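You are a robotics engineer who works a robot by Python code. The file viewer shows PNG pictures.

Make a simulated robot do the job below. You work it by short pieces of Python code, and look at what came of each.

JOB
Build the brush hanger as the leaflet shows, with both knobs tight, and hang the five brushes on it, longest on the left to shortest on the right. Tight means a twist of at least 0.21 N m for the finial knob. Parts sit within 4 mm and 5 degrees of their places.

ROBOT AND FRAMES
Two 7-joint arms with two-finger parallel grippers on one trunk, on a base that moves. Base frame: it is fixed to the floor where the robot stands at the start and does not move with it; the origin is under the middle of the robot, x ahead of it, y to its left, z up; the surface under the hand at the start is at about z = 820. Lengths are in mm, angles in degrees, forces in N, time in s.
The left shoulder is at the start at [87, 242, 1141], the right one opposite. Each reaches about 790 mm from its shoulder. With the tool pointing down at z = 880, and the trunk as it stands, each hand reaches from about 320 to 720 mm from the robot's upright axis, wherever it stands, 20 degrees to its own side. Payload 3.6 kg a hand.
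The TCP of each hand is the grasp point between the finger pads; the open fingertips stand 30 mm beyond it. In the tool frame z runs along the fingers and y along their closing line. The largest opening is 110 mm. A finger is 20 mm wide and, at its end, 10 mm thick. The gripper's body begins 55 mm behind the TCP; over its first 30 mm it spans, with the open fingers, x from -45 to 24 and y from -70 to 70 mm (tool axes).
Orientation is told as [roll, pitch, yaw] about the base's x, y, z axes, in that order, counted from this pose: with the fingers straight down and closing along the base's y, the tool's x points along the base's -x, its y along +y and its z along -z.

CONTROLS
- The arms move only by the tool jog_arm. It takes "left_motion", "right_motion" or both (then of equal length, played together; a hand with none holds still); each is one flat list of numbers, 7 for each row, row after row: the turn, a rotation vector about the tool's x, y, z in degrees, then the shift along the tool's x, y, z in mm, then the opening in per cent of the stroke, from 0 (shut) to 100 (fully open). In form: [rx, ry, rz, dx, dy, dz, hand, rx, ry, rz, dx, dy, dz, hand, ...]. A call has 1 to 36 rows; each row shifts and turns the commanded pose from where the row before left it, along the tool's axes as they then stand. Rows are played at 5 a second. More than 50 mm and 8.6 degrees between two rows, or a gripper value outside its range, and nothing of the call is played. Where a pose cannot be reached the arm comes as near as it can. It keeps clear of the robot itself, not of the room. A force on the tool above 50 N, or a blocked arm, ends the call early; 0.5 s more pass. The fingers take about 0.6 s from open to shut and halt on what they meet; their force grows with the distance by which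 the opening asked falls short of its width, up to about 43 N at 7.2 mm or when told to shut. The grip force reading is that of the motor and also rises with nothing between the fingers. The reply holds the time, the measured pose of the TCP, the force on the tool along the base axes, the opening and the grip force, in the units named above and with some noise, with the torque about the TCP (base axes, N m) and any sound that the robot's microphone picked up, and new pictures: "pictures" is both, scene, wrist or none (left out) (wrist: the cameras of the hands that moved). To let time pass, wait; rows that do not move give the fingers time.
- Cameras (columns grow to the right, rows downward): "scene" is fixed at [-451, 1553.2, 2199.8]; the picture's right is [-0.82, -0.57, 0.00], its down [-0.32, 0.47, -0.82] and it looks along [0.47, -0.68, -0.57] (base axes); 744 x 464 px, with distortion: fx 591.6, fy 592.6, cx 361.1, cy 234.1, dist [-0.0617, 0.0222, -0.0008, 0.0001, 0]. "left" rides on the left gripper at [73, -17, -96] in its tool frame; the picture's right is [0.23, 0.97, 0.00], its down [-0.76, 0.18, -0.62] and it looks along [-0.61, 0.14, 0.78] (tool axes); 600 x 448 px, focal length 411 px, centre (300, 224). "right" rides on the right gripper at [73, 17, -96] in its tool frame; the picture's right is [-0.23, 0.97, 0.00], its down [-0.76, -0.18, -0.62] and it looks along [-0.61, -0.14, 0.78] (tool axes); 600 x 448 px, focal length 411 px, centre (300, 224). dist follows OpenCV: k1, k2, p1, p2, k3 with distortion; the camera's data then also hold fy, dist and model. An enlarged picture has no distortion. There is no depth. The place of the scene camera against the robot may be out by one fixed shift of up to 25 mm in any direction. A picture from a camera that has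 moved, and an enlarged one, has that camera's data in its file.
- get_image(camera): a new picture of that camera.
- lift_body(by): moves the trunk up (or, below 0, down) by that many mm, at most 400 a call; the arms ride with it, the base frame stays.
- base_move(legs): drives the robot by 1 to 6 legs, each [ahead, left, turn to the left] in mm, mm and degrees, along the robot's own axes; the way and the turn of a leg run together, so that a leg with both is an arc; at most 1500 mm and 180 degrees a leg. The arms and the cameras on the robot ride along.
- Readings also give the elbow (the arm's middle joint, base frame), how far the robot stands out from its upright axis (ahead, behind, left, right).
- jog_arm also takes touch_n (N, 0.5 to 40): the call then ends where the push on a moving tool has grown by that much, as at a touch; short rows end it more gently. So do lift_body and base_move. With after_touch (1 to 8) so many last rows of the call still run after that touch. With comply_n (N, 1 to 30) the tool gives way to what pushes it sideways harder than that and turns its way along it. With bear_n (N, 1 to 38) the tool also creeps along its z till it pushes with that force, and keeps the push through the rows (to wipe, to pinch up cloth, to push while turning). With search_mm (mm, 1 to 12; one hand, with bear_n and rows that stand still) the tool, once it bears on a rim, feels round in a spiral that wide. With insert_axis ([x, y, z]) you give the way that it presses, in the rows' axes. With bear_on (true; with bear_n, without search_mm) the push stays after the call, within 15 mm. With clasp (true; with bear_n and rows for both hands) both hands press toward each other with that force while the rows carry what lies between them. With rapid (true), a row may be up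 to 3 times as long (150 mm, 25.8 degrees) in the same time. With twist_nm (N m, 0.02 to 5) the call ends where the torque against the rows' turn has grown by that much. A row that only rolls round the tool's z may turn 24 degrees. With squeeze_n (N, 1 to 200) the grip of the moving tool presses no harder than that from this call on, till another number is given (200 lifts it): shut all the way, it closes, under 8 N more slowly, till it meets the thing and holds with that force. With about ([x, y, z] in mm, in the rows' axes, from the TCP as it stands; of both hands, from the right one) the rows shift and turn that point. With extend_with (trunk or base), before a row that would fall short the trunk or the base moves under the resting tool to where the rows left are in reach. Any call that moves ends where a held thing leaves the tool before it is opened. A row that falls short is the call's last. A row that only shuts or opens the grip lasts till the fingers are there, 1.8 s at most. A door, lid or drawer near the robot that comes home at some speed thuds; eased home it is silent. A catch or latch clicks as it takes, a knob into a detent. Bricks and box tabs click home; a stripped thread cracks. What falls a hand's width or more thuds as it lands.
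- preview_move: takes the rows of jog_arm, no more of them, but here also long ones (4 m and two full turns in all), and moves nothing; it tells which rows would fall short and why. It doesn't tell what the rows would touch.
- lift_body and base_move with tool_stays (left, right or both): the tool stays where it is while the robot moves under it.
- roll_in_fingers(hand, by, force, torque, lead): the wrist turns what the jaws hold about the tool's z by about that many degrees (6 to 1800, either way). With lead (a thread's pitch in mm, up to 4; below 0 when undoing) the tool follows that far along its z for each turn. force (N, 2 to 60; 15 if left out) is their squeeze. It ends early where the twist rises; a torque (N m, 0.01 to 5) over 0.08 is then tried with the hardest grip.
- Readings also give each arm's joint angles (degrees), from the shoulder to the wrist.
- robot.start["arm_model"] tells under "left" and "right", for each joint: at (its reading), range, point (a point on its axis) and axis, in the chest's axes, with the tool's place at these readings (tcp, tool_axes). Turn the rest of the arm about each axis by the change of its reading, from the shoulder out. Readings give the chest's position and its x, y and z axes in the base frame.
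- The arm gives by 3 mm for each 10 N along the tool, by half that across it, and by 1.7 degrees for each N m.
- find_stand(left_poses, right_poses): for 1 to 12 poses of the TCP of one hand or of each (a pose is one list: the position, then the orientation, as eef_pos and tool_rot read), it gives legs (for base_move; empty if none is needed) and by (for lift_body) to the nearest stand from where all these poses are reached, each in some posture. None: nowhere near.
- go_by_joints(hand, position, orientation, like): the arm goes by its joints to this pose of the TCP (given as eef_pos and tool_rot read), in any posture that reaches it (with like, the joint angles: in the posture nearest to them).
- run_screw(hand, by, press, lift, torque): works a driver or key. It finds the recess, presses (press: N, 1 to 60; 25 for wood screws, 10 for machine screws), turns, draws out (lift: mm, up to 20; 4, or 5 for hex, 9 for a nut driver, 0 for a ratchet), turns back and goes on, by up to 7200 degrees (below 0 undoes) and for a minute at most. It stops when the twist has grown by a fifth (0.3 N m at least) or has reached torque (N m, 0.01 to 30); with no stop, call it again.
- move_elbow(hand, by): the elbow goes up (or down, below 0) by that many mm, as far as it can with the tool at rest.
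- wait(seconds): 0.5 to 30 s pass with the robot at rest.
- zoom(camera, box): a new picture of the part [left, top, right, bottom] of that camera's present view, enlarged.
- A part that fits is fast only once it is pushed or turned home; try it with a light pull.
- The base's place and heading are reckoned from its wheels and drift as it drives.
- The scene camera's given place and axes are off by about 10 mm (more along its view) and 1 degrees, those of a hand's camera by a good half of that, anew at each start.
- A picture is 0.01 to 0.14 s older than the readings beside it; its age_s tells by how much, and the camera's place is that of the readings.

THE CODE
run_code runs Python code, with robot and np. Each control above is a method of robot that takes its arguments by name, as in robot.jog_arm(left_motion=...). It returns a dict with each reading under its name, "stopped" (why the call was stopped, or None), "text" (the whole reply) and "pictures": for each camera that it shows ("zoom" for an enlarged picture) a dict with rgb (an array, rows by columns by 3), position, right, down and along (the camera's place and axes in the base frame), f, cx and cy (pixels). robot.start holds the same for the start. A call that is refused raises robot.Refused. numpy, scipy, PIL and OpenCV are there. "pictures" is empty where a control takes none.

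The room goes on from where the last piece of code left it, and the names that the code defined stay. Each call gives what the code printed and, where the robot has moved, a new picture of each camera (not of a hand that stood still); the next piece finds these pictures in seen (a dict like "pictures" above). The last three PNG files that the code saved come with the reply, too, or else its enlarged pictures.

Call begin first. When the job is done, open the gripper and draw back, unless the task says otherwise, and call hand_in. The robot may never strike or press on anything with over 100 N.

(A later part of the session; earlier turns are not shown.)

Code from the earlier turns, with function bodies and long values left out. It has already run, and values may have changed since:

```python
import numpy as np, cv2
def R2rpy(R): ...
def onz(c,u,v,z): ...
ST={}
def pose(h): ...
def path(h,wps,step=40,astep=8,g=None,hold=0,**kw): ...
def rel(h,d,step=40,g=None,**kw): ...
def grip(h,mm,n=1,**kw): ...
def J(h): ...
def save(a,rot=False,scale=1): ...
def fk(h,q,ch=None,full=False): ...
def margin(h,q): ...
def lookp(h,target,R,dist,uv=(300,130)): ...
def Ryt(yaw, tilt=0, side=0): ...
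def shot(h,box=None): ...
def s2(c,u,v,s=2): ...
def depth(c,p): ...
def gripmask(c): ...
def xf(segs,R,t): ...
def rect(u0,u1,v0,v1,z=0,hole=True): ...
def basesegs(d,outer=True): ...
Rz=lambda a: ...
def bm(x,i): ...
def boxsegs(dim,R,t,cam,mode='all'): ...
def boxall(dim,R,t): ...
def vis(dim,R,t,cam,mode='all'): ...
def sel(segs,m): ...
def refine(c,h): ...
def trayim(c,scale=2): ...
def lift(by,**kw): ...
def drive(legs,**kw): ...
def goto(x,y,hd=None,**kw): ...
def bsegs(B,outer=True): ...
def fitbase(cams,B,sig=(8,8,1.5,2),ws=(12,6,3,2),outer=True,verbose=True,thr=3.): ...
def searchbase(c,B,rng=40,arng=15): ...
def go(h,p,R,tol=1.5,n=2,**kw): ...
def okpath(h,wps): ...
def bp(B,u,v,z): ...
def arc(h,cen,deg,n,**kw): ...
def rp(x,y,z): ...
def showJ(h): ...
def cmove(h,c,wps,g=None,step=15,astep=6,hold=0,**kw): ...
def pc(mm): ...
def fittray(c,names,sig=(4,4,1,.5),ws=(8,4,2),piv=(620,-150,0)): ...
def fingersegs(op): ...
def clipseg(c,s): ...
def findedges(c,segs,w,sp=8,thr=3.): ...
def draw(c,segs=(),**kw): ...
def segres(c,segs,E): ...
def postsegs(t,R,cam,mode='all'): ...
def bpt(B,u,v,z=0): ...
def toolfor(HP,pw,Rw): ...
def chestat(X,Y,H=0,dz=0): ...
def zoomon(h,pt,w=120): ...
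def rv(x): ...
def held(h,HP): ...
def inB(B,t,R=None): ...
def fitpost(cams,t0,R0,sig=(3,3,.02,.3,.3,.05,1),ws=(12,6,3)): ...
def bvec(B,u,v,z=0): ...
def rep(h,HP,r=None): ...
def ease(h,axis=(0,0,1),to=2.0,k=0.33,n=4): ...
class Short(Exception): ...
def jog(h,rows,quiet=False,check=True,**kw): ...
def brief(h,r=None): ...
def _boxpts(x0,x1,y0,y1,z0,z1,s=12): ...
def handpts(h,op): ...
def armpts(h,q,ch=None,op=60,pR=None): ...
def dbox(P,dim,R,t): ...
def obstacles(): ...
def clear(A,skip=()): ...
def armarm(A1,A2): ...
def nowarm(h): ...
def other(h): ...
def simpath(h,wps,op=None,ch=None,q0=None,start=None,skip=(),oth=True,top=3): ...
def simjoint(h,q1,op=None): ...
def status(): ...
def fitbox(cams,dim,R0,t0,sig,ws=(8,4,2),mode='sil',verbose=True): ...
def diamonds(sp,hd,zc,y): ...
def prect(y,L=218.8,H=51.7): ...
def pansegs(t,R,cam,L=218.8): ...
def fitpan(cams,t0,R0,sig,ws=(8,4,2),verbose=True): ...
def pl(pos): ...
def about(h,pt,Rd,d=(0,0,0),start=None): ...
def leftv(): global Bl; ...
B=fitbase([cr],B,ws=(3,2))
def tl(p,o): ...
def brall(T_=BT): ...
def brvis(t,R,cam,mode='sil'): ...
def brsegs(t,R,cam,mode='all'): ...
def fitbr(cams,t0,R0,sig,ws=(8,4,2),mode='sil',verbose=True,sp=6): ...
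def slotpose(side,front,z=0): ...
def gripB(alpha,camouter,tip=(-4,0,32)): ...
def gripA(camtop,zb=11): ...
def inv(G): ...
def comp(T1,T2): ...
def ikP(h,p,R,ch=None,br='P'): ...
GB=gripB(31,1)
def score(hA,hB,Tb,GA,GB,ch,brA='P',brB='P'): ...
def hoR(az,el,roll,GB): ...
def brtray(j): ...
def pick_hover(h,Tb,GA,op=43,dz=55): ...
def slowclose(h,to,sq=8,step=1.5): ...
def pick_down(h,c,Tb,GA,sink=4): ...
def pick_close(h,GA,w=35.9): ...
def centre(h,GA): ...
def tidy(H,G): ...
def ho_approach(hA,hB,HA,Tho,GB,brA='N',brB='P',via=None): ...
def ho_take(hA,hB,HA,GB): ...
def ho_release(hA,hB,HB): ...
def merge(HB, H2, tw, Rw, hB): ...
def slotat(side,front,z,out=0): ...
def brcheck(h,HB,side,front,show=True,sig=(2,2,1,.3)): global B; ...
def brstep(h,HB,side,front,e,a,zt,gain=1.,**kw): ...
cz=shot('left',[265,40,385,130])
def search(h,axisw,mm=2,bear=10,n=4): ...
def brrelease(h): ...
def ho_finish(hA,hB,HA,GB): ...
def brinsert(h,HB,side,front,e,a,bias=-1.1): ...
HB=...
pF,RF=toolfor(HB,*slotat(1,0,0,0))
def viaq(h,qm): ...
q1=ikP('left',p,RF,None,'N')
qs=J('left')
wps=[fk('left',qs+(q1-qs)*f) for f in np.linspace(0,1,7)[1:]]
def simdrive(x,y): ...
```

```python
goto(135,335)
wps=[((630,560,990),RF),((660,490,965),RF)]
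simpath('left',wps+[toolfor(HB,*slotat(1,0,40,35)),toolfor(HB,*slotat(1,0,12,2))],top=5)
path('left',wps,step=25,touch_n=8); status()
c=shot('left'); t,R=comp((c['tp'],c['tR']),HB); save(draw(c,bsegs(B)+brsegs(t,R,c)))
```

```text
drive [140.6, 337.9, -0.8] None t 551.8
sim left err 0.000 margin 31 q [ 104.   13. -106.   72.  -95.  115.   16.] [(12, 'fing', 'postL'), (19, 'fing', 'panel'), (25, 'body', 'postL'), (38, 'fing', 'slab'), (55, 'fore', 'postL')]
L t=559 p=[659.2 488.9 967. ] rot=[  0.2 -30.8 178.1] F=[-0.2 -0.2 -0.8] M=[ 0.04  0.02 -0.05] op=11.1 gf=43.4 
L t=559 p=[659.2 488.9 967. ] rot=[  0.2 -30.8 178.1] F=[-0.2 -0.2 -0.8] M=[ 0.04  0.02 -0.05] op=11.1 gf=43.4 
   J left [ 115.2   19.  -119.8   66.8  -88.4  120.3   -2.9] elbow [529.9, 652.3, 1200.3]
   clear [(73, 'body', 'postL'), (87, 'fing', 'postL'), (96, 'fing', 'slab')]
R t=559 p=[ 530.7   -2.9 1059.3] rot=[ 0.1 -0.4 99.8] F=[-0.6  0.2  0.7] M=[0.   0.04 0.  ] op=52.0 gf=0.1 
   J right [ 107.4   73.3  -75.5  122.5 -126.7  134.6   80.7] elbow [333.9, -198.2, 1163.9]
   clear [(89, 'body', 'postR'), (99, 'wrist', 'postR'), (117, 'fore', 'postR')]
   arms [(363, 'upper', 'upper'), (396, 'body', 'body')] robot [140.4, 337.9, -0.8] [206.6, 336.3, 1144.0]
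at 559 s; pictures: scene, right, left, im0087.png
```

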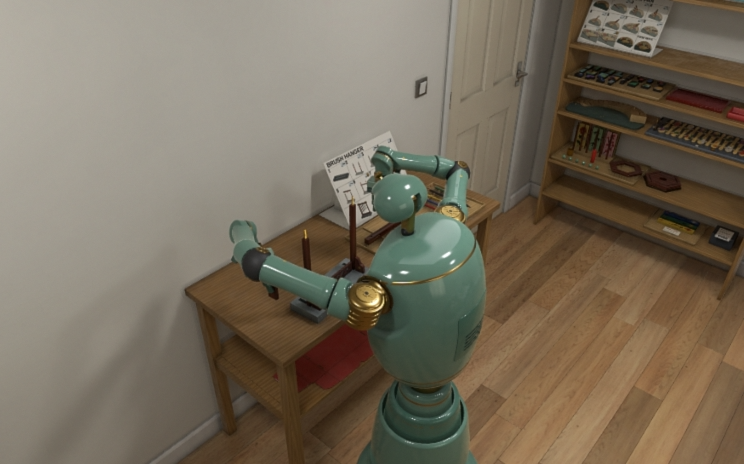

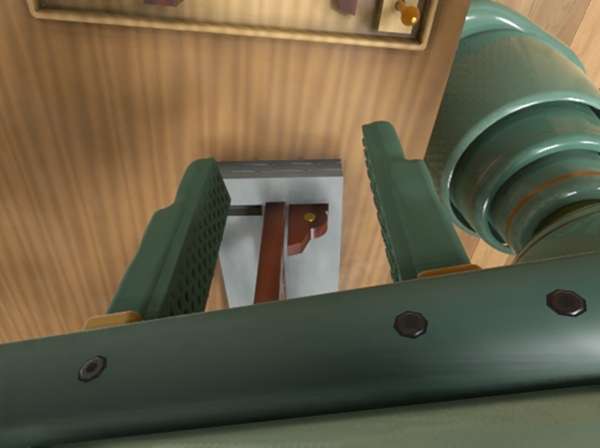

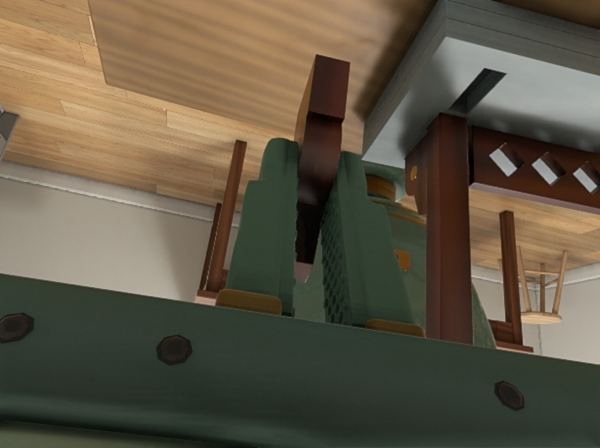

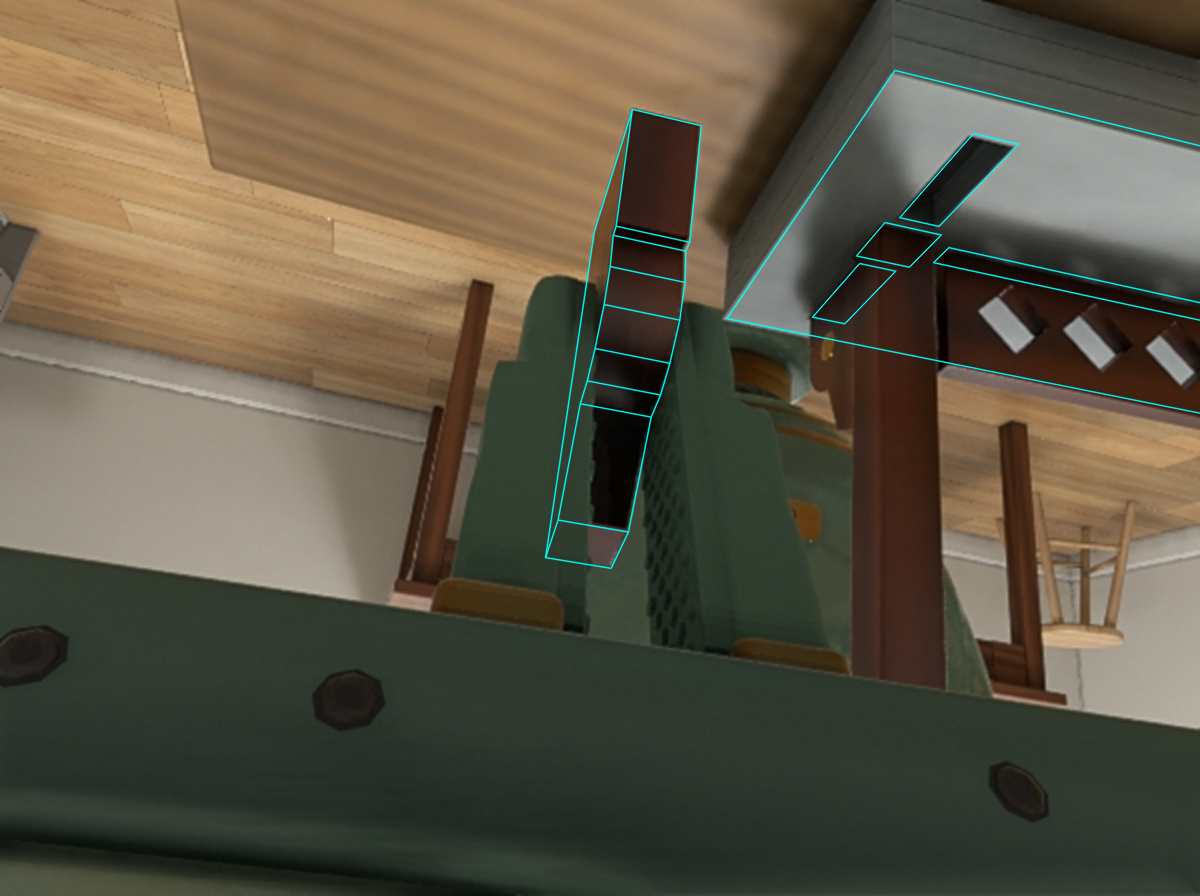

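```python
B=fitbase([c],B,sig=(3,3,1,.5),ws=(8,4,2))
path('left',[toolfor(HB,*slotat(1,0,40,35))],step=15,touch_n=5); print(clear(nowarm('left'))[:4]); showJ('left')
path('left',[toolfor(HB,*slotat(1,0,12,4))],step=8,touch_n=4,hold=2); print(clear(nowarm('left'))[:4]); showJ('left')
c,Bf,e,a=brcheck('left',HB,1,0)
```

```text
fit [564.94 273.63 852.9   87.94] n [100] med 0.10 sd [0.54 0.22 0.38 0.12]
L t=563 p=[649.5 394.6 947.8] rot=[ -0.3 -31.  178.2] F=[-0.5  0.5 -0.4] M=[ 0.02 -0.03 -0.03] op=11.1 gf=42.9 
[(47, 'fing', 'postL'), (51, 'fore', 'postL'), (61, 'body', 'postL'), (61, 'fing', 'panel')]
   J left [ 110.3    6.7 -115.9   59.5  -86.7  118.5    4.8] elbow [542.6, 584.0, 1180.2]
L t=566 p=[614.4 397.8 921.1] rot=[  0.5 -31.2 177.5] F=[-0.5 -0.3  0.8] M=[-0.01  0.02  0.  ] op=11.1 gf=42.3 
[(12, 'fing', 'postL'), (17, 'fing', 'panel'), (26, 'body', 'postL'), (37, 'fing', 'slab')]
   J left [ 107.8   12.1 -113.1   72.3  -86.5  110.2   15.4] elbow [538.7, 610.9, 1170.0]
foot in slot frame [ 2.46  1.19 12.26] [-0.47  0.12 -0.3 ] n 99 med 0.09 B [564.99 273.5  851.86  87.96] sd [0.26 0.09 0.22 0.07]
at 566 s; pictures: scene, left, im0088.png
```

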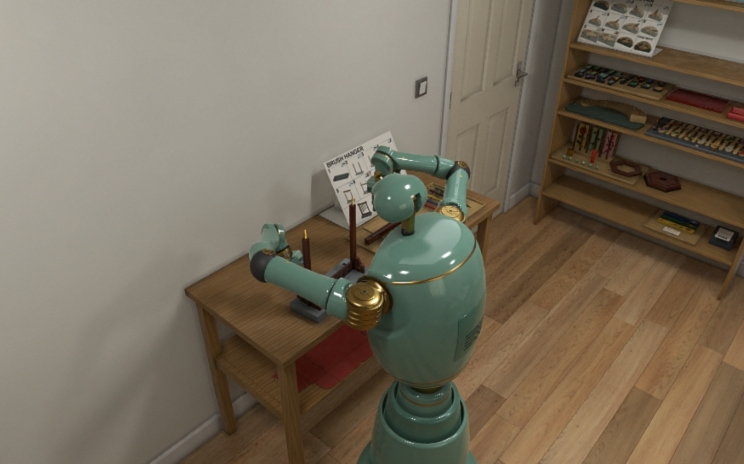

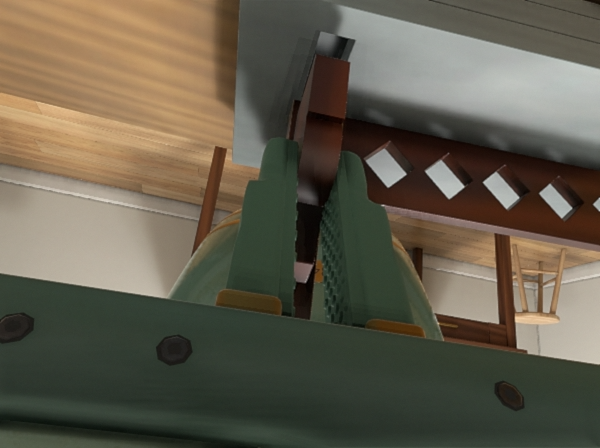

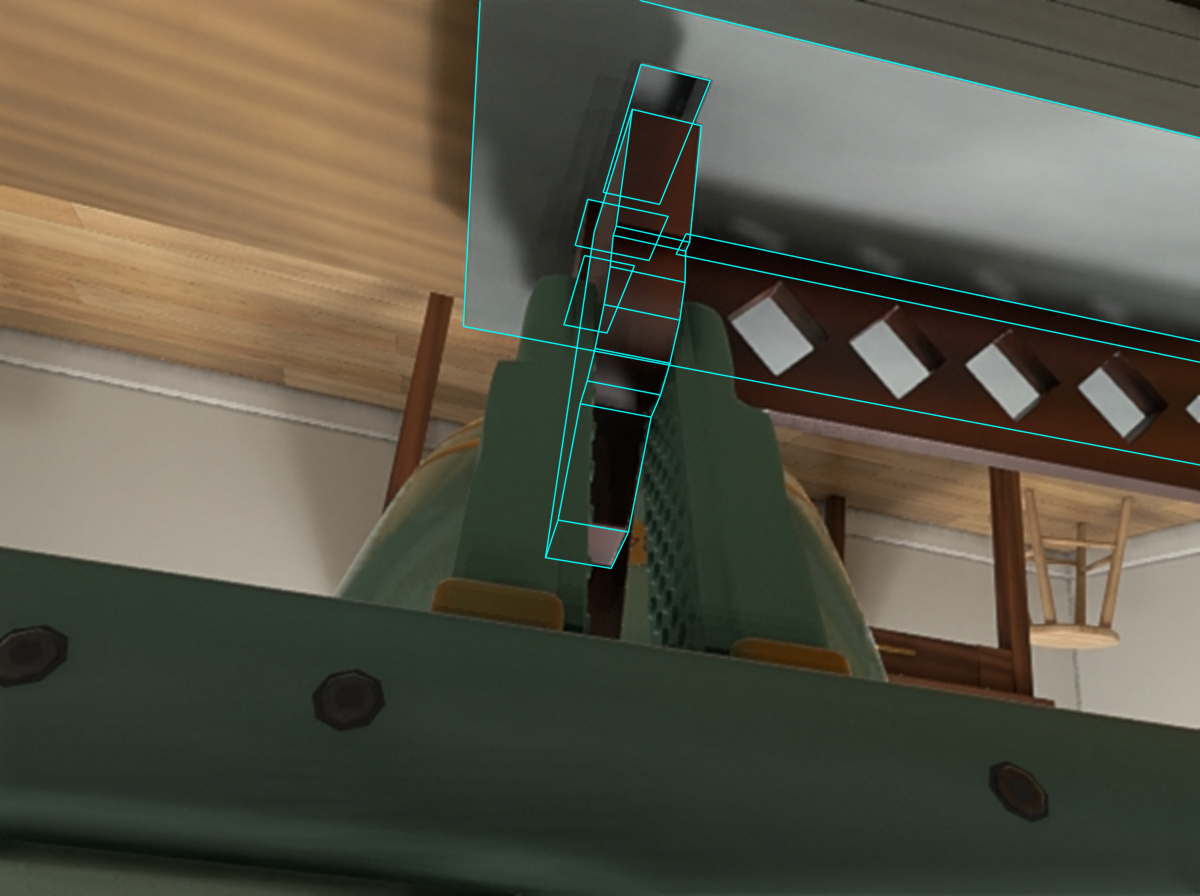

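```python
e=brinsert('left',HB,1,0,e,a,bias=-1.8); print(e); print(clear(nowarm('left'))[:4]); brief('left')
c=shot('left'); save(draw(c,bsegs(B)))
```

```text
foot in slot frame [-2.38  0.14  4.34] [ 0.33  0.13 -0.38] n 106 med 0.10 B [564.47 272.81 852.48  88.09] sd [0.25 0.09 0.2  0.07]
foot in slot frame [-2.31  0.93  2.77] [0.31 0.07 0.09] n 108 med 0.15 B [564.8  273.35 851.88  88.11] sd [0.26 0.09 0.21 0.07]
foot in slot frame [-1.82  0.83  3.19] [0.32 0.07 0.09] n 109 med 0.13 B [564.81 273.39 851.95  88.1 ] sd [0.26 0.09 0.21 0.07]
L t=571 p=[611.5 395.  908.5] rot=[ -0.4 -31.1 178.3] F=[ 0.4 -0.6 -0.9] M=[-0.01  0.01  0.02] op=11.1 gf=42.7 STOP: stopped in row 4 (left hand): the force on the tool changed by as much as was asked; the commanded pose now lies on the row's line, as far along as th
foot in slot frame [-1.33 -0.08  0.04] [0.27 0.15 0.14] n 111 med 0.10 B [565.68 272.55 851.71  88.03] sd [0.26 0.09 0.2  0.06]
L t=589 p=[611.4 395.1 897.4] rot=[ -0.6 -31.  179.5] F=[4.1 6.5 7. ] M=[ 0.26 -0.07 -0.18] op=11.1 gf=42.5 
   > the left tool went since the first touch: [-0.3, 0.2, 0.0]
   stopped: None
foot in slot frame [ -1.27  -0.39 -11.46] [ 0.49 -0.11  0.95] n 111 med 0.11 B [565.64 272.56 852.11  88.04] sd [0.29 0.09 0.2  0.06]
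    F [4.1, 6.5, 7.0] [0.26, -0.07, -0.18]
L t=590 p=[611.1 393.8 898.2] rot=[ -1.  -31.1 178.9] F=[1.8 3.5 2.1] M=[ 0.15 -0.03 -0.09] op=11.1 gf=43.1 STOP: stopped in row 3 (left hand): the force on the tool changed by as much as was asked; the commanded pose now lies on the row's line, as far along as th
foot in slot frame [ -1.02  -0.44 -11.18] [ 0.98 -0.06  0.2 ] n 107 med 0.11 B [565.72 272.42 851.74  88.16] sd [0.3  0.1  0.21 0.07]
[ -1.02  -0.44 -11.18]
[(9, 'fing', 'postL'), (13, 'fing', 'panel'), (14, 'fing', 'slab'), (23, 'body', 'postL')]
L t=590 p=[611.1 393.8 898.2] rot=[ -1.  -31.1 178.9] F=[1.8 3.5 2.1] M=[ 0.15 -0.03 -0.09] op=11.1 gf=43.1
at 590 s; pictures: scene, left, im0089.png
```

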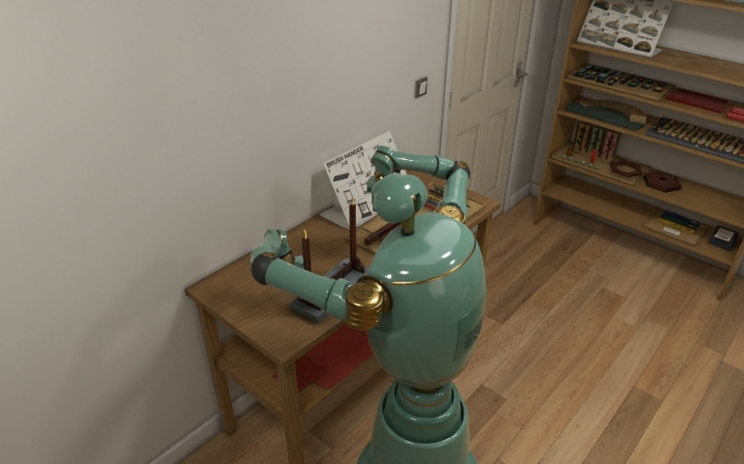

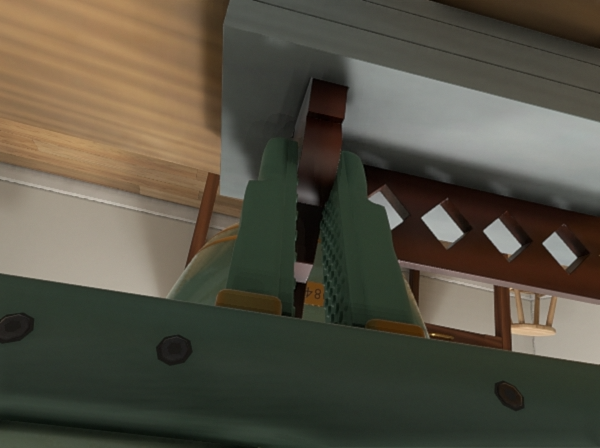

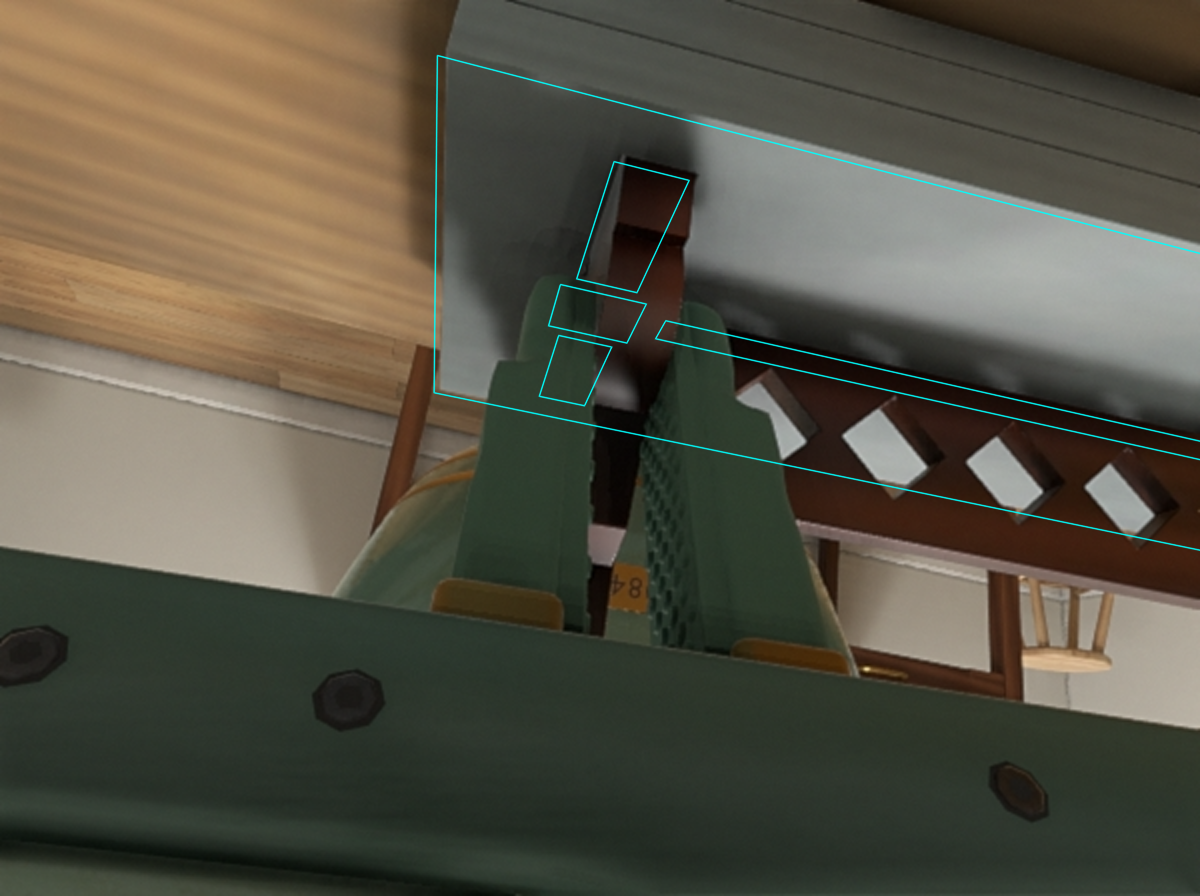

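```python
h='left'
r=rel(h,[0,0,-4],step=1.3,touch_n=10); c,Bf,e,a=brcheck(h,HB,1,0,show=False)
ease(h); brrelease(h); print(clear(nowarm('left'))[:4])
```

```text
L t=592 p=[610.9 394.1 898.1] rot=[ -0.6 -31.  178.5] F=[2.7 5.2 9.3] M=[ 0.17 -0.01 -0.11] op=11.1 gf=43.4 
foot in slot frame [ -1.27  -0.61 -11.4 ] [ 0.46 -0.    0.13] n 107 med 0.11 B [565.28 272.2  851.54  88.04] sd [0.29 0.1  0.2  0.07]
eased [3.7, 3.8, 2.8]
L t=597 p=[632.3 391.7 934.1] rot=[ -0.2 -31.  178.2] F=[ 0.   0.4 -0.3] M=[0.01 0.01 0.01] op=24.0 gf=0.1 
[(30, 'fing', 'postL'), (40, 'fing', 'panel'), (44, 'body', 'postL'), (48, 'fore', 'postL')]
at 597 s; pictures: scene, left, im0090.png
```

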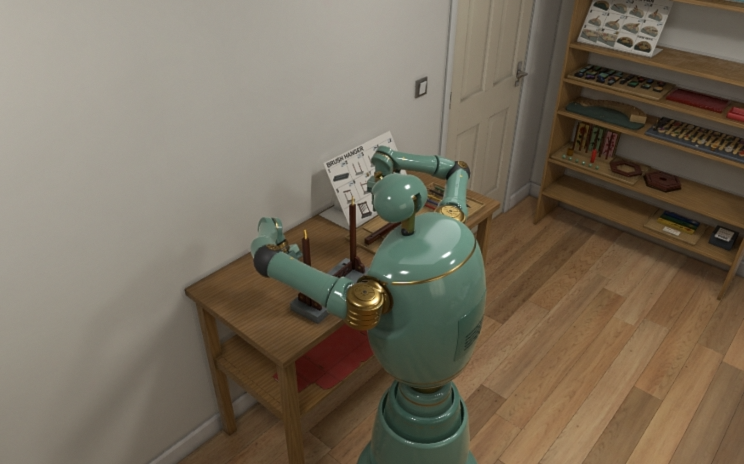

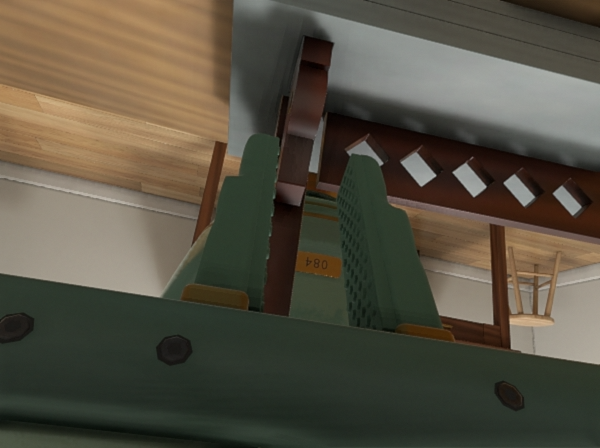

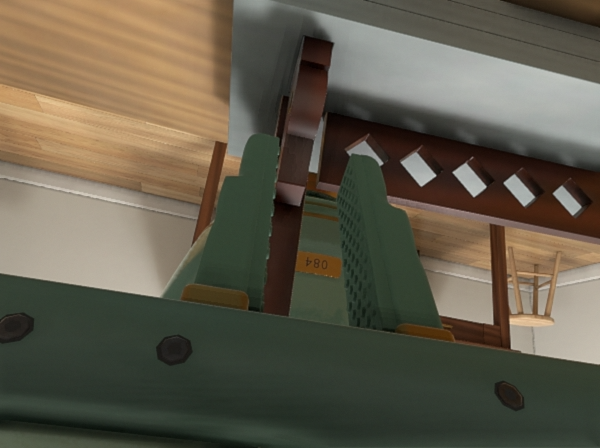

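```python
h='left'; p,R=pose(h)
Rv=Ryt(-90,-25); pv=lookp(h,bpt(B,124,0,25),Rv,230,(300,110)); print(pv)
wps=[(p+[25,0,15],R),((660,490,970),R),((630,560,990),R),(pv+[0,20,30],Rv),(pv,Rv)]
simpath(h,wps,op=80,top=4); path(h,wps[:2],step=20,touch_n=6); path(h,wps[2:],g=pc(80),hold=2); showJ(h)
c=shot(h); Bf=fitbase([c],B,sig=(3,3,1,.5),ws=(8,4,2))
sg=bsegs(Bf)
for fr in(0,1):
    t,R=slotpose(1,fr,-11.5); sg+=brsegs(t,R,c)
save(draw(c,sg))
```

```text
[565.92 459.61 976.65]
sim left err 0.000 margin 21 q [  93.   52.  -80.  123. -108.   86.  136.] [(35, 'body', 'postL'), (42, 'fing', 'postL'), (52, 'fore', 'postL'), (60, 'wrist', 'postL')]
L t=603 p=[658.9 492.  971.9] rot=[ -0.1 -31.  178.2] F=[ 0.4  0.3 -1.1] M=[-0.01  0.02 -0.02] op=24.0 gf=0.1 
L t=606 p=[563.2 457.9 980.1] rot=[  0.  -24.8 -89.8] F=[-0.1 -0.4 -0.9] M=[-0.03  0.    0.01] op=79.9 gf=0.1 
   J left [ 117.    51.2 -105.6  123.7  -93.5   68.9  139.7] elbow [444.6, 798.7, 1185.7]
fit [564.14 272.69 852.17  87.88] n [136] med 0.14 sd [0.11 0.19 0.2  0.06]
at 606 s; pictures: scene, left, im0091.png
```

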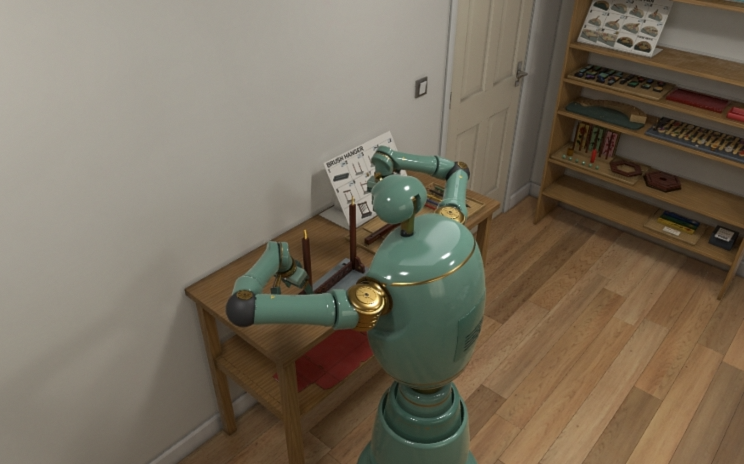

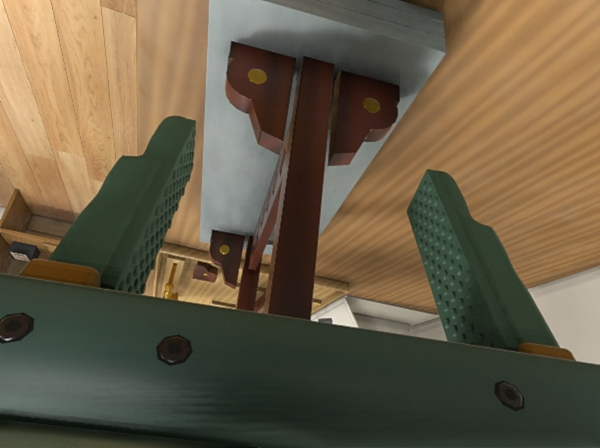

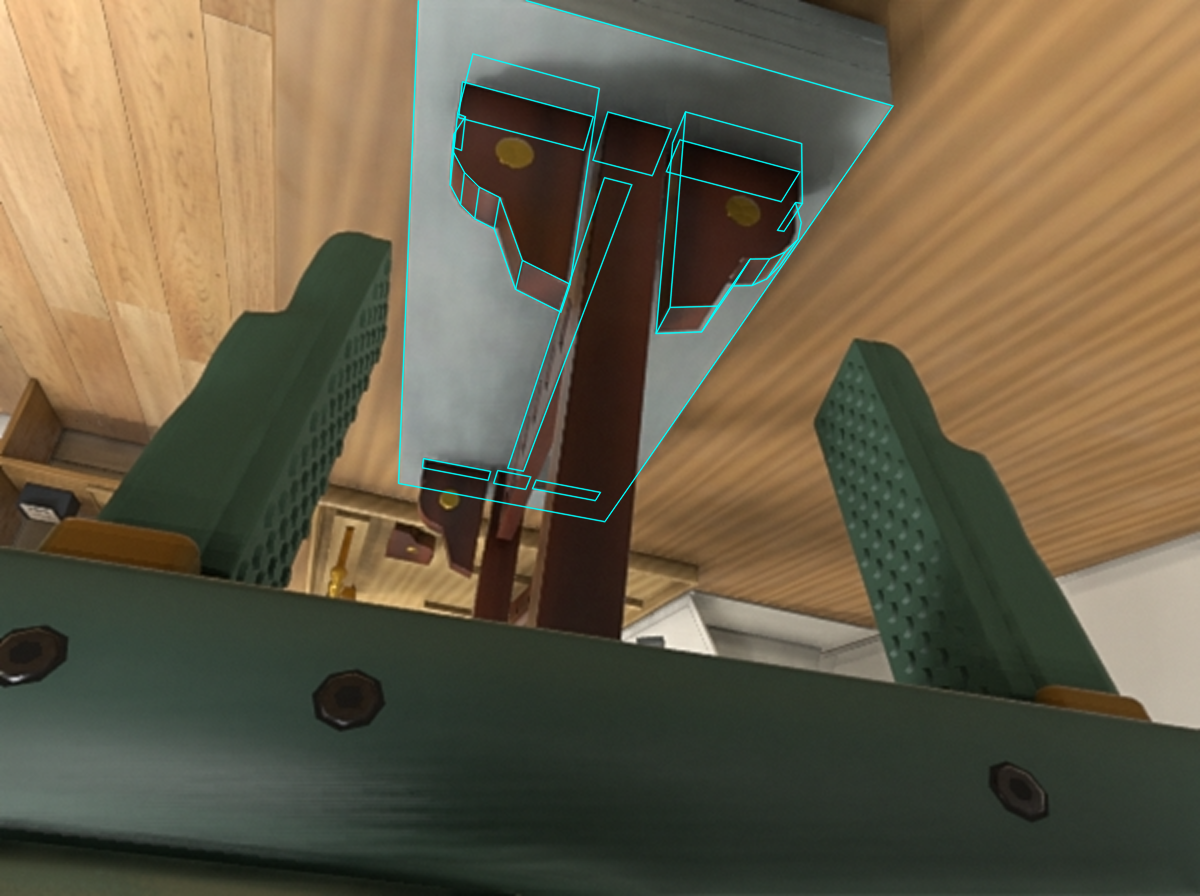

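```python
h='left'
wps=[((540,560,1020),Ryt(-90,0))]; simpath(h,wps); path(h,wps)
if simdrive(-60,337)>30: goto(-60,337)
GA1=gripA(1); Tb=brtray(3); pA,RA=comp(Tb,GA1); print(pA,R2rpy(RA), Tb)
for X,Y in[(-10,-150),(0,-250),(50,-250),(30,-200)]:
    ch=chestat(X,Y)
    for br in 'PN':
        q=ikP('left',pA,RA,ch,br); print(X,Y,br,None if q is None else (np.round(q),round(margin('left',q))))
status()
```

```text
sim left err 0.000 margin 16 q [ 118.   58.  -94.  128. -114.  113.  124.] [(51, 'body', 'postL'), (61, 'fing', 'postL'), (70, 'wrist', 'postL')]
L t=607 p=[ 544.1  559.1 1014.2] rot=[ -0.1  -0.1 -90. ] F=[-0.9  0.9  0.8] M=[ 0.06  0.01 -0.02] op=79.9 gf=0.0 
simdrive [(91, 'right', 'body', 'postR'), (101, 'right', 'wrist', 'postR'), (105, 'left', 'wrist', 'postL')]
drive [-57.8, 336.3, -0.4] None t 609.2
[502.7 -70.  856.7] [  0.     0.   -97.38] (array([501.29, -80.91, 830.7 ]), array([[ 0.99,  0.  ,  0.13],
       [-0.13,  0.  ,  0.99],
       [ 0.  , -1.  ,  0.  ]]))
-10 -150 P (array([  89.,   23.,  -91.,   90.,  111., -102.,    3.]), 46)
-10 -150 N (array([  98.,   22., -103.,   90., -120.,   91.,  125.]), 44)
0 -250 P (array([  84.,   39.,  -85.,  100.,  110., -105.,   -4.]), 44)
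0 -250 N (array([  97.,   39., -102.,  100., -123.,   91.,  118.]), 41)
50 -250 P (array([  85.,   44.,  -88.,  113.,  108., -104.,    4.]), 31)
50 -250 N (array([  94.,   43., -100.,  113., -128.,   94.,  125.]), 31)
30 -200 P (array([  86.,   34.,  -89.,  105.,  109., -104.,    7.]), 39)
30 -200 N (array([  96.,   33., -102.,  105., -125.,   93.,  128.]), 39)
L t=609 p=[ 345.4  561.1 1014.9] rot=[ -0.3   0.  -89.6] F=[ 0.3  0.  -0.5] M=[ 0.02 -0.04 -0.01] op=79.9 gf=0.1 
   J left [ 133.8   54.6 -115.3  126.9 -103.1   97.3  128. ] elbow [210.6, 813.0, 1242.4]
   clear [(182, 'fing', 'table'), (193, 'body', 'postL'), (209, 'fing', 'slab')]
R t=609 p=[ 334.4   -2.3 1060.2] rot=[ -0.2  -0.4 100.1] F=[-1.2 -0.9 -0.2] M=[ 0.01 -0.01  0.02] op=52.0 gf=0.0 
   J right [ 107.2   73.3  -75.5  122.5 -126.7  134.4   80.8] elbow [142.8, -199.1, 1161.6]
   clear [(172, 'fing', 'pegs'), (193, 'body', 'postR'), (213, 'fing', 'table')]
   arms [(363, 'upper', 'upper'), (441, 'body', 'upper')] robot [-57.8, 336.3, -0.4] [10.2, 334.2, 1145.1]
at 609 s; pictures: scene, right, left
```

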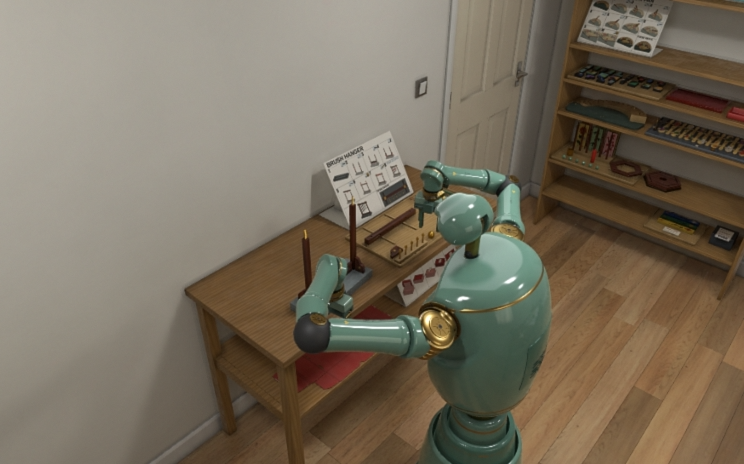

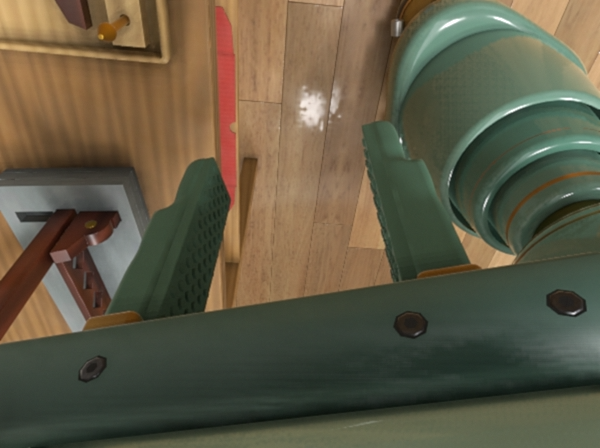

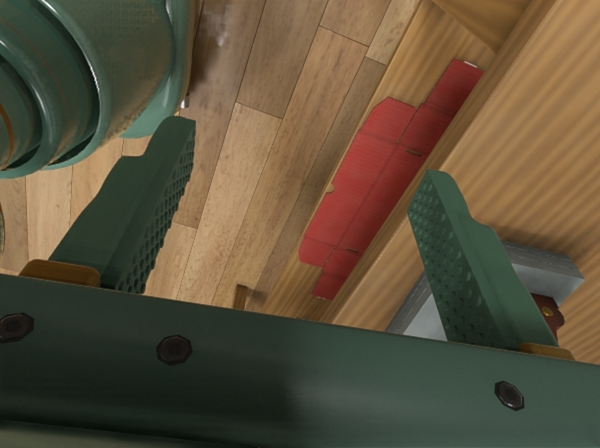

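```python
if simdrive(-60,-170)>60: goto(-60,-170)
if simdrive(-10,-170)>60: goto(-10,-170)
res=[]
HA0=inv(GA1)
for az in(-90,-70,-45,-20,0):
  for el in(0,25,45):
    for roll in(-20,0,20,40):
        Rb=hoR(az,el,roll,GB); T=(rp(510,0,1010)-Rb@[0,0,30],Rb)
        pa,Ra=comp(T,GA1); pb,Rb_=comp(T,GB)
        qa=ikP('left',pa,Ra,None,'N'); qb=ikP('right',pb,Rb_,None,'N')
        if qa is None or qb is None: continue
        A1=armpts('left',qa,None,36,(pa,Ra)); A2=armpts('right',qb,None,30,(pb,Rb_))
        aa=[x for x in armarm(A1,A2) if x[1:]!=('fing','fing')][0]
        res.append((round(min(margin('left',qa),margin('right',qb))),az,el,roll,aa,clear(A1)[0],clear(A2)[0],np.round(qa),np.round(qb)))
for r in sorted(res,key=lambda r:-r[0])[:10]: print(r)
```

```text
simdrive [(129, 'left', 'fing', 'pegs'), (149, 'left', 'body', 'postR'), (153, 'left', 'fing', 'postR')]
drive [-65.5, -170.3, -1.2] None t 612.5
simdrive [(109, 'left', 'fing', 'pegs'), (119, 'left', 'body', 'postR'), (127, 'left', 'fing', 'postR')]
drive [-7.8, -169.8, -1.1] None t 613.9
(34, -90, 0, 20, (46, 'body', 'fing'), (62, 'fore', 'postR'), (129, 'fing', 'pegs'), array([ 52.,  34., -48.,  96., -63.,  54., -78.]), array([ 127.,   11., -106.,   98., -112.,   88., -121.]))
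(34, -90, 25, 20, (46, 'body', 'fing'), (63, 'fore', 'postR'), (122, 'fing', 'pegs'), array([ 72.,  39., -62., 102., -84.,  58., -50.]), array([ 117.,   29.,  -98.,  110., -113.,   68., -110.]))
(31, -90, 25, 0, (46, 'body', 'fing'), (67, 'fore', 'postR'), (123, 'fing', 'pegs'), array([ 72.,  40., -62., 103., -85.,  58., -28.]), array([ 110.,   24.,  -91.,   91.,  -94.,   83., -141.]))
(31, -70, 0, 20, (46, 'body', 'fing'), (57, 'body', 'pegs'), (128, 'fing', 'pegs'), array([ 49.,  41., -54., 113., -81.,  18., -41.]), array([ 126.,   16., -106.,  101., -108.,   80., -140.]))
(30, -90, 0, 40, (46, 'body', 'fing'), (56, 'body', 'pegs'), (128, 'fing', 'pegs'), array([ 52.,  32., -46.,  94., -66.,  57., -97.]), array([ 133.,    9., -114.,  114., -132.,   83.,  -96.]))
(29, -90, 45, 20, (46, 'body', 'fing'), (74, 'fore', 'postR'), (115, 'fing', 'pegs'), array([ 90.,  37., -74., 101., -96.,  71., -38.]), array([ 102.,   40.,  -89.,  115., -114.,   52., -106.]))
(28, -90, 45, 0, (46, 'body', 'fing'), (78, 'fore', 'postR'), (116, 'fing', 'pegs'), array([ 89.,  37., -74., 103., -97.,  71., -17.]), array([  95.,   34.,  -78.,   96.,  -90.,   71., -144.]))
(26, -90, 0, 0, (46, 'body', 'fing'), (57, 'body', 'pegs'), (131, 'fing', 'pegs'), array([ 52.,  35., -49.,  98., -62.,  52., -57.]), array([ 122.,    7., -104.,   78.,  -99.,  101., -146.]))
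(26, -70, 25, 20, (46, 'body', 'fing'), (100, 'body', 'pegs'), (124, 'fing', 'pegs'), array([  72.,   45.,  -67.,  118., -116.,   42.,   -1.]), array([ 113.,   30.,  -95.,  103.,  -99.,   67., -142.]))
(25, -70, 0, 40, (46, 'body', 'fing'), (58, 'body', 'pegs'), (126, 'fing', 'pegs'), array([ 48.,  40., -52., 112., -81.,  21., -63.]), array([ 129.,   20., -111.,  119., -134.,   71., -112.]))
at 614 s; pictures: scene, right, left
```

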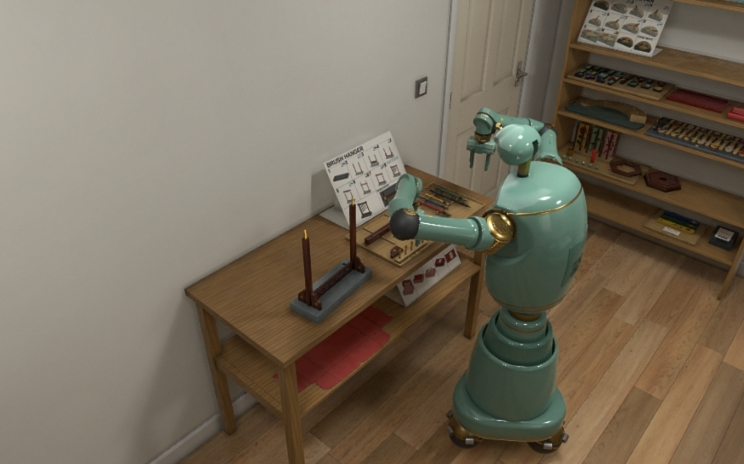

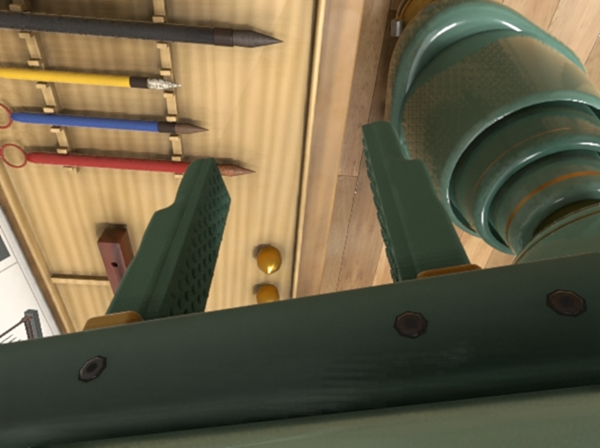

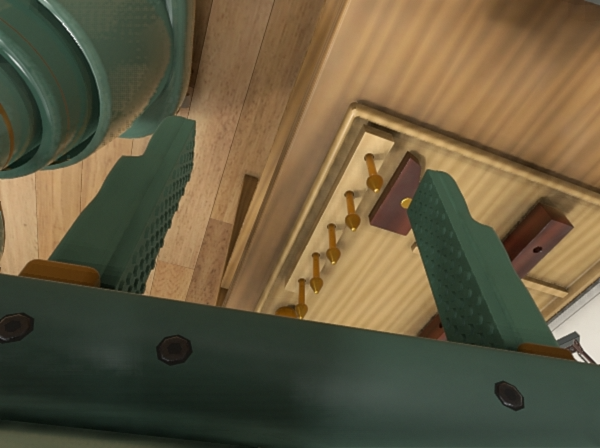

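```python
c,Tb=pick_hover('left',brtray(3),GA1); print(Tb[0]); showJ('left')
```

```text
sim left err 0.000 margin 21 q [  97.   27. -103.   93. -121.   90.  125.] [(20, 'body', 'pegs'), (45, 'cam', 'pegs'), (60, 'wrist', 'pegs')]
L t=616 p=[501.9 -69.3 909.5] rot=[  0.1   0.  -97.4] F=[ 0.3 -0.1  0.7] M=[ 0.01 -0.02  0.03] op=43.3 gf=0.1 
fit [-4.84  0.24 -0.27  0.    0.79  0.  ] n [57] med 0.20 sd [0.08 0.39 0.19 0.24]
[496.05 -80.5  830.46]
   J left [ 112.3   25.5 -113.    96.4 -105.8   84.4  127. ] elbow [374.7, 174.3, 1188.7]
at 616 s; pictures: scene, left, im0092.png
```

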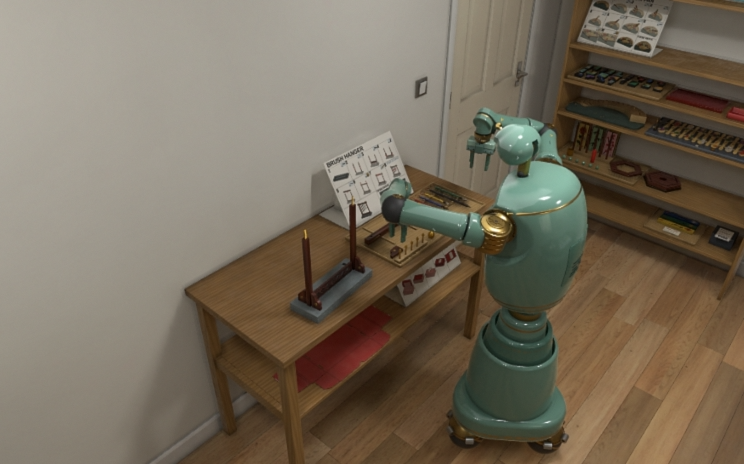

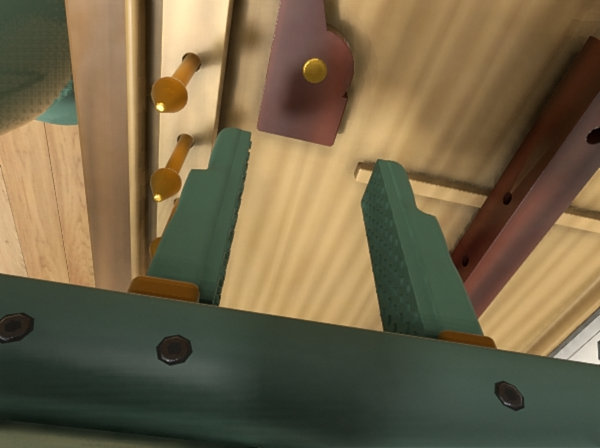

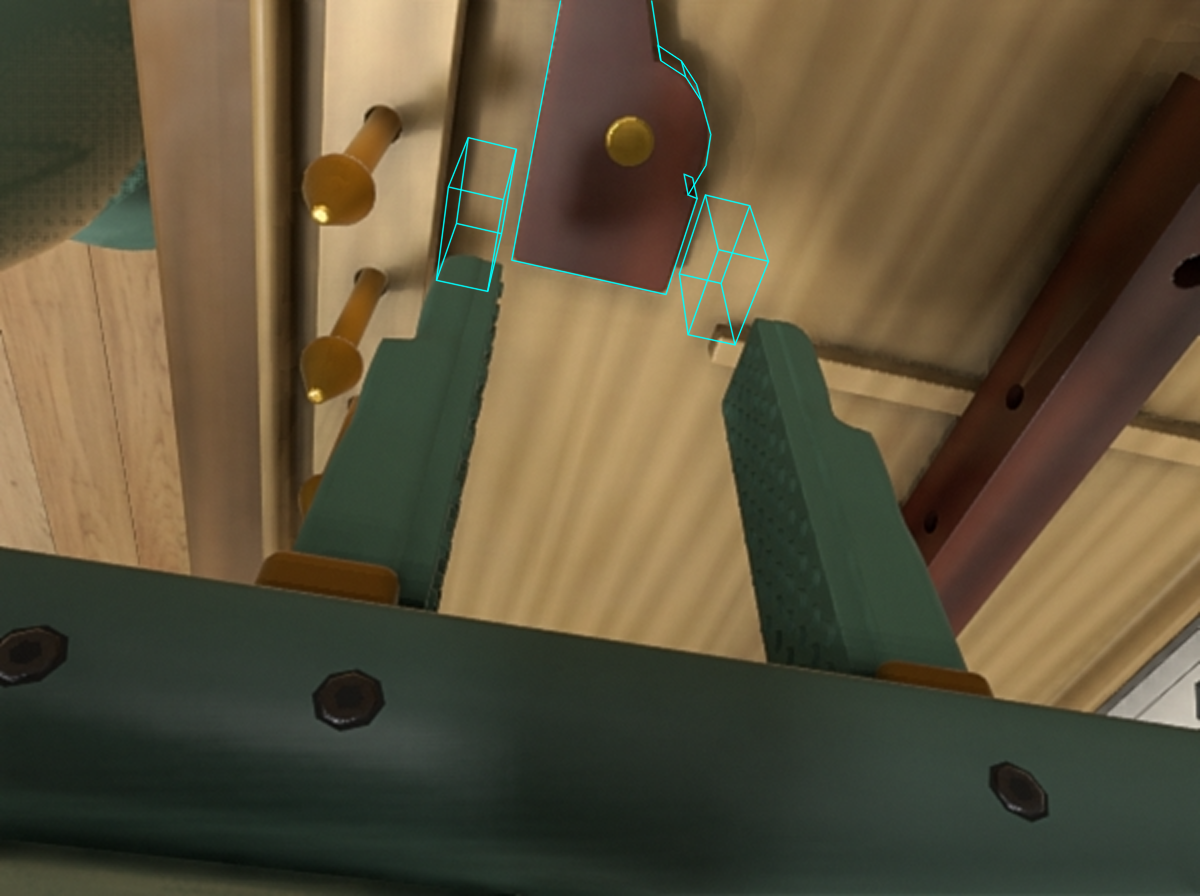

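```python
pA,RA=comp(Tb,GA1)
def infr(p): return RA.T@(np.array(p)-pA)
for nm,u,v,z in[('holder foot',462,85,824.6),('holder foot',452,180,824.6),('holder top',447,100,836),('holder top',447,100,842),('peg head',339,188,874),('peg head2',331,367,874),('hole',383,122,838)]:
    print(nm,infr(onz(c,*s2(c,u,v),z)))
cz=shot('left',[120,20,300,154]); save(cz,scale=1.5)
```

```text
Traceback (most recent call last):
  File "code123", line 4, in <module>
    print(nm,infr(onz(c,*s2(c,u,v),z)))
                  ~~~^^^^^^^^^^^^^^^^
TypeError: onz() takes 4 positional arguments but 5 were given
at 616 s; pictures: none, as the robot has not moved
```

```python
for nm,u,v,z in[('holder foot',462,85,824.6),('holder foot',452,180,824.6),('holder top',447,100,836),('holder top',447,100,842),('peg head',339,188,874),('peg head2',331,367,874),('hole',383,122,838)]:
    print(nm,infr(onz(*s2(c,u,v),z)))
cz=shot('left',[120,20,300,154]); save(cz,scale=1.5)
```

```text
holder foot [ 19.75 -34.8   31.86]
holder foot [ -0.94 -34.32  31.86]
holder top [ 19.66 -36.18  20.46]
holder top [ 21.58 -35.5   14.46]
peg head [ 13.74 -47.46 -17.54]
peg head2 [-22.38 -47.53 -17.54]
hole [ 13.08 -47.86  18.46]
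at 616 s; pictures: im0093.png
```

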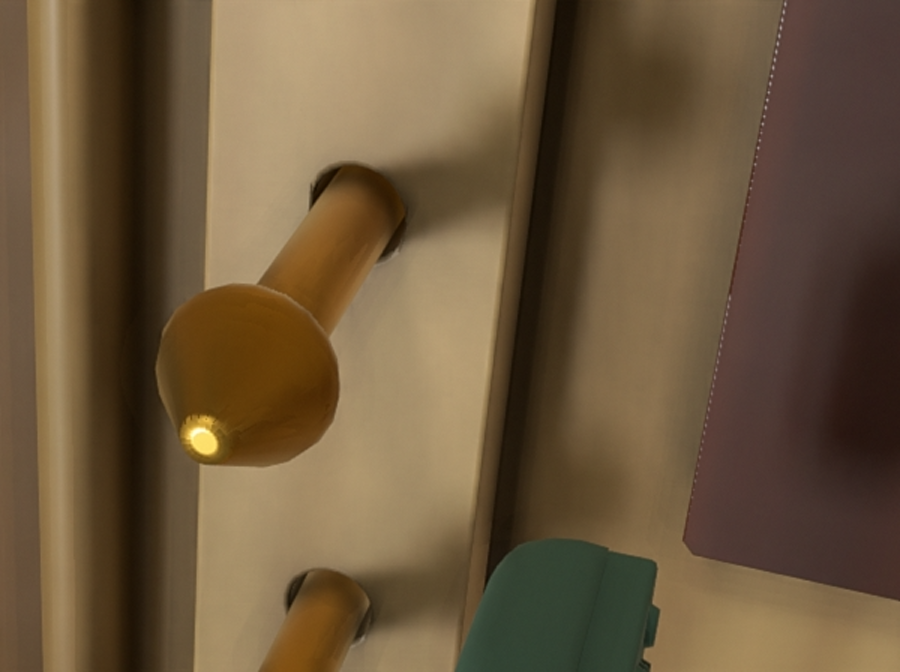

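```python
h='left'; grip(h,50,quiet=True); grip(h,42,n=2,quiet=True)
c=shot(h); Tb=fitbr([c],*Tb,(2,.7,2,0,1,0),ws=(8,4,2))
T2=pick_down(h,c,Tb,GA1)
if T2 is not None:
    centre(h,GA1); save(shot(h))
```

```text
fit [ 1.49 -0.1  -0.92  0.   -0.04  0.  ] n [58] med 0.17 sd [0.07 0.4  0.2  0.23]
L t=620 p=[500.1 -70.6 878. ] rot=[  0.2  -0.1 -97.9] F=[-0.6 -0.1 -0.1] M=[-0.04  0.02 -0.02] op=42.1 gf=0.0 
dot shift [-1.45  1.15  0.  ]
to go [ -2.48   1.38 -21.35]
L t=623 p=[495.8 -70.  856.4] rot=[ -0.3  -0.3 -98.4] F=[ 0.5  0.2 -0.8] M=[0.02 0.01 0.  ] op=42.1 gf=0.0 STOP: stopped in row 15 (left hand): the force on the tool changed by as much as was asked; the commanded pose now lies on the row's line, as far along as t
floor at TCP z 856.4 planned grip z 856.5585061033546
off in tool [ 0.19 -0.    0.  ]
at 624 s; pictures: scene, left, im0094.png
```

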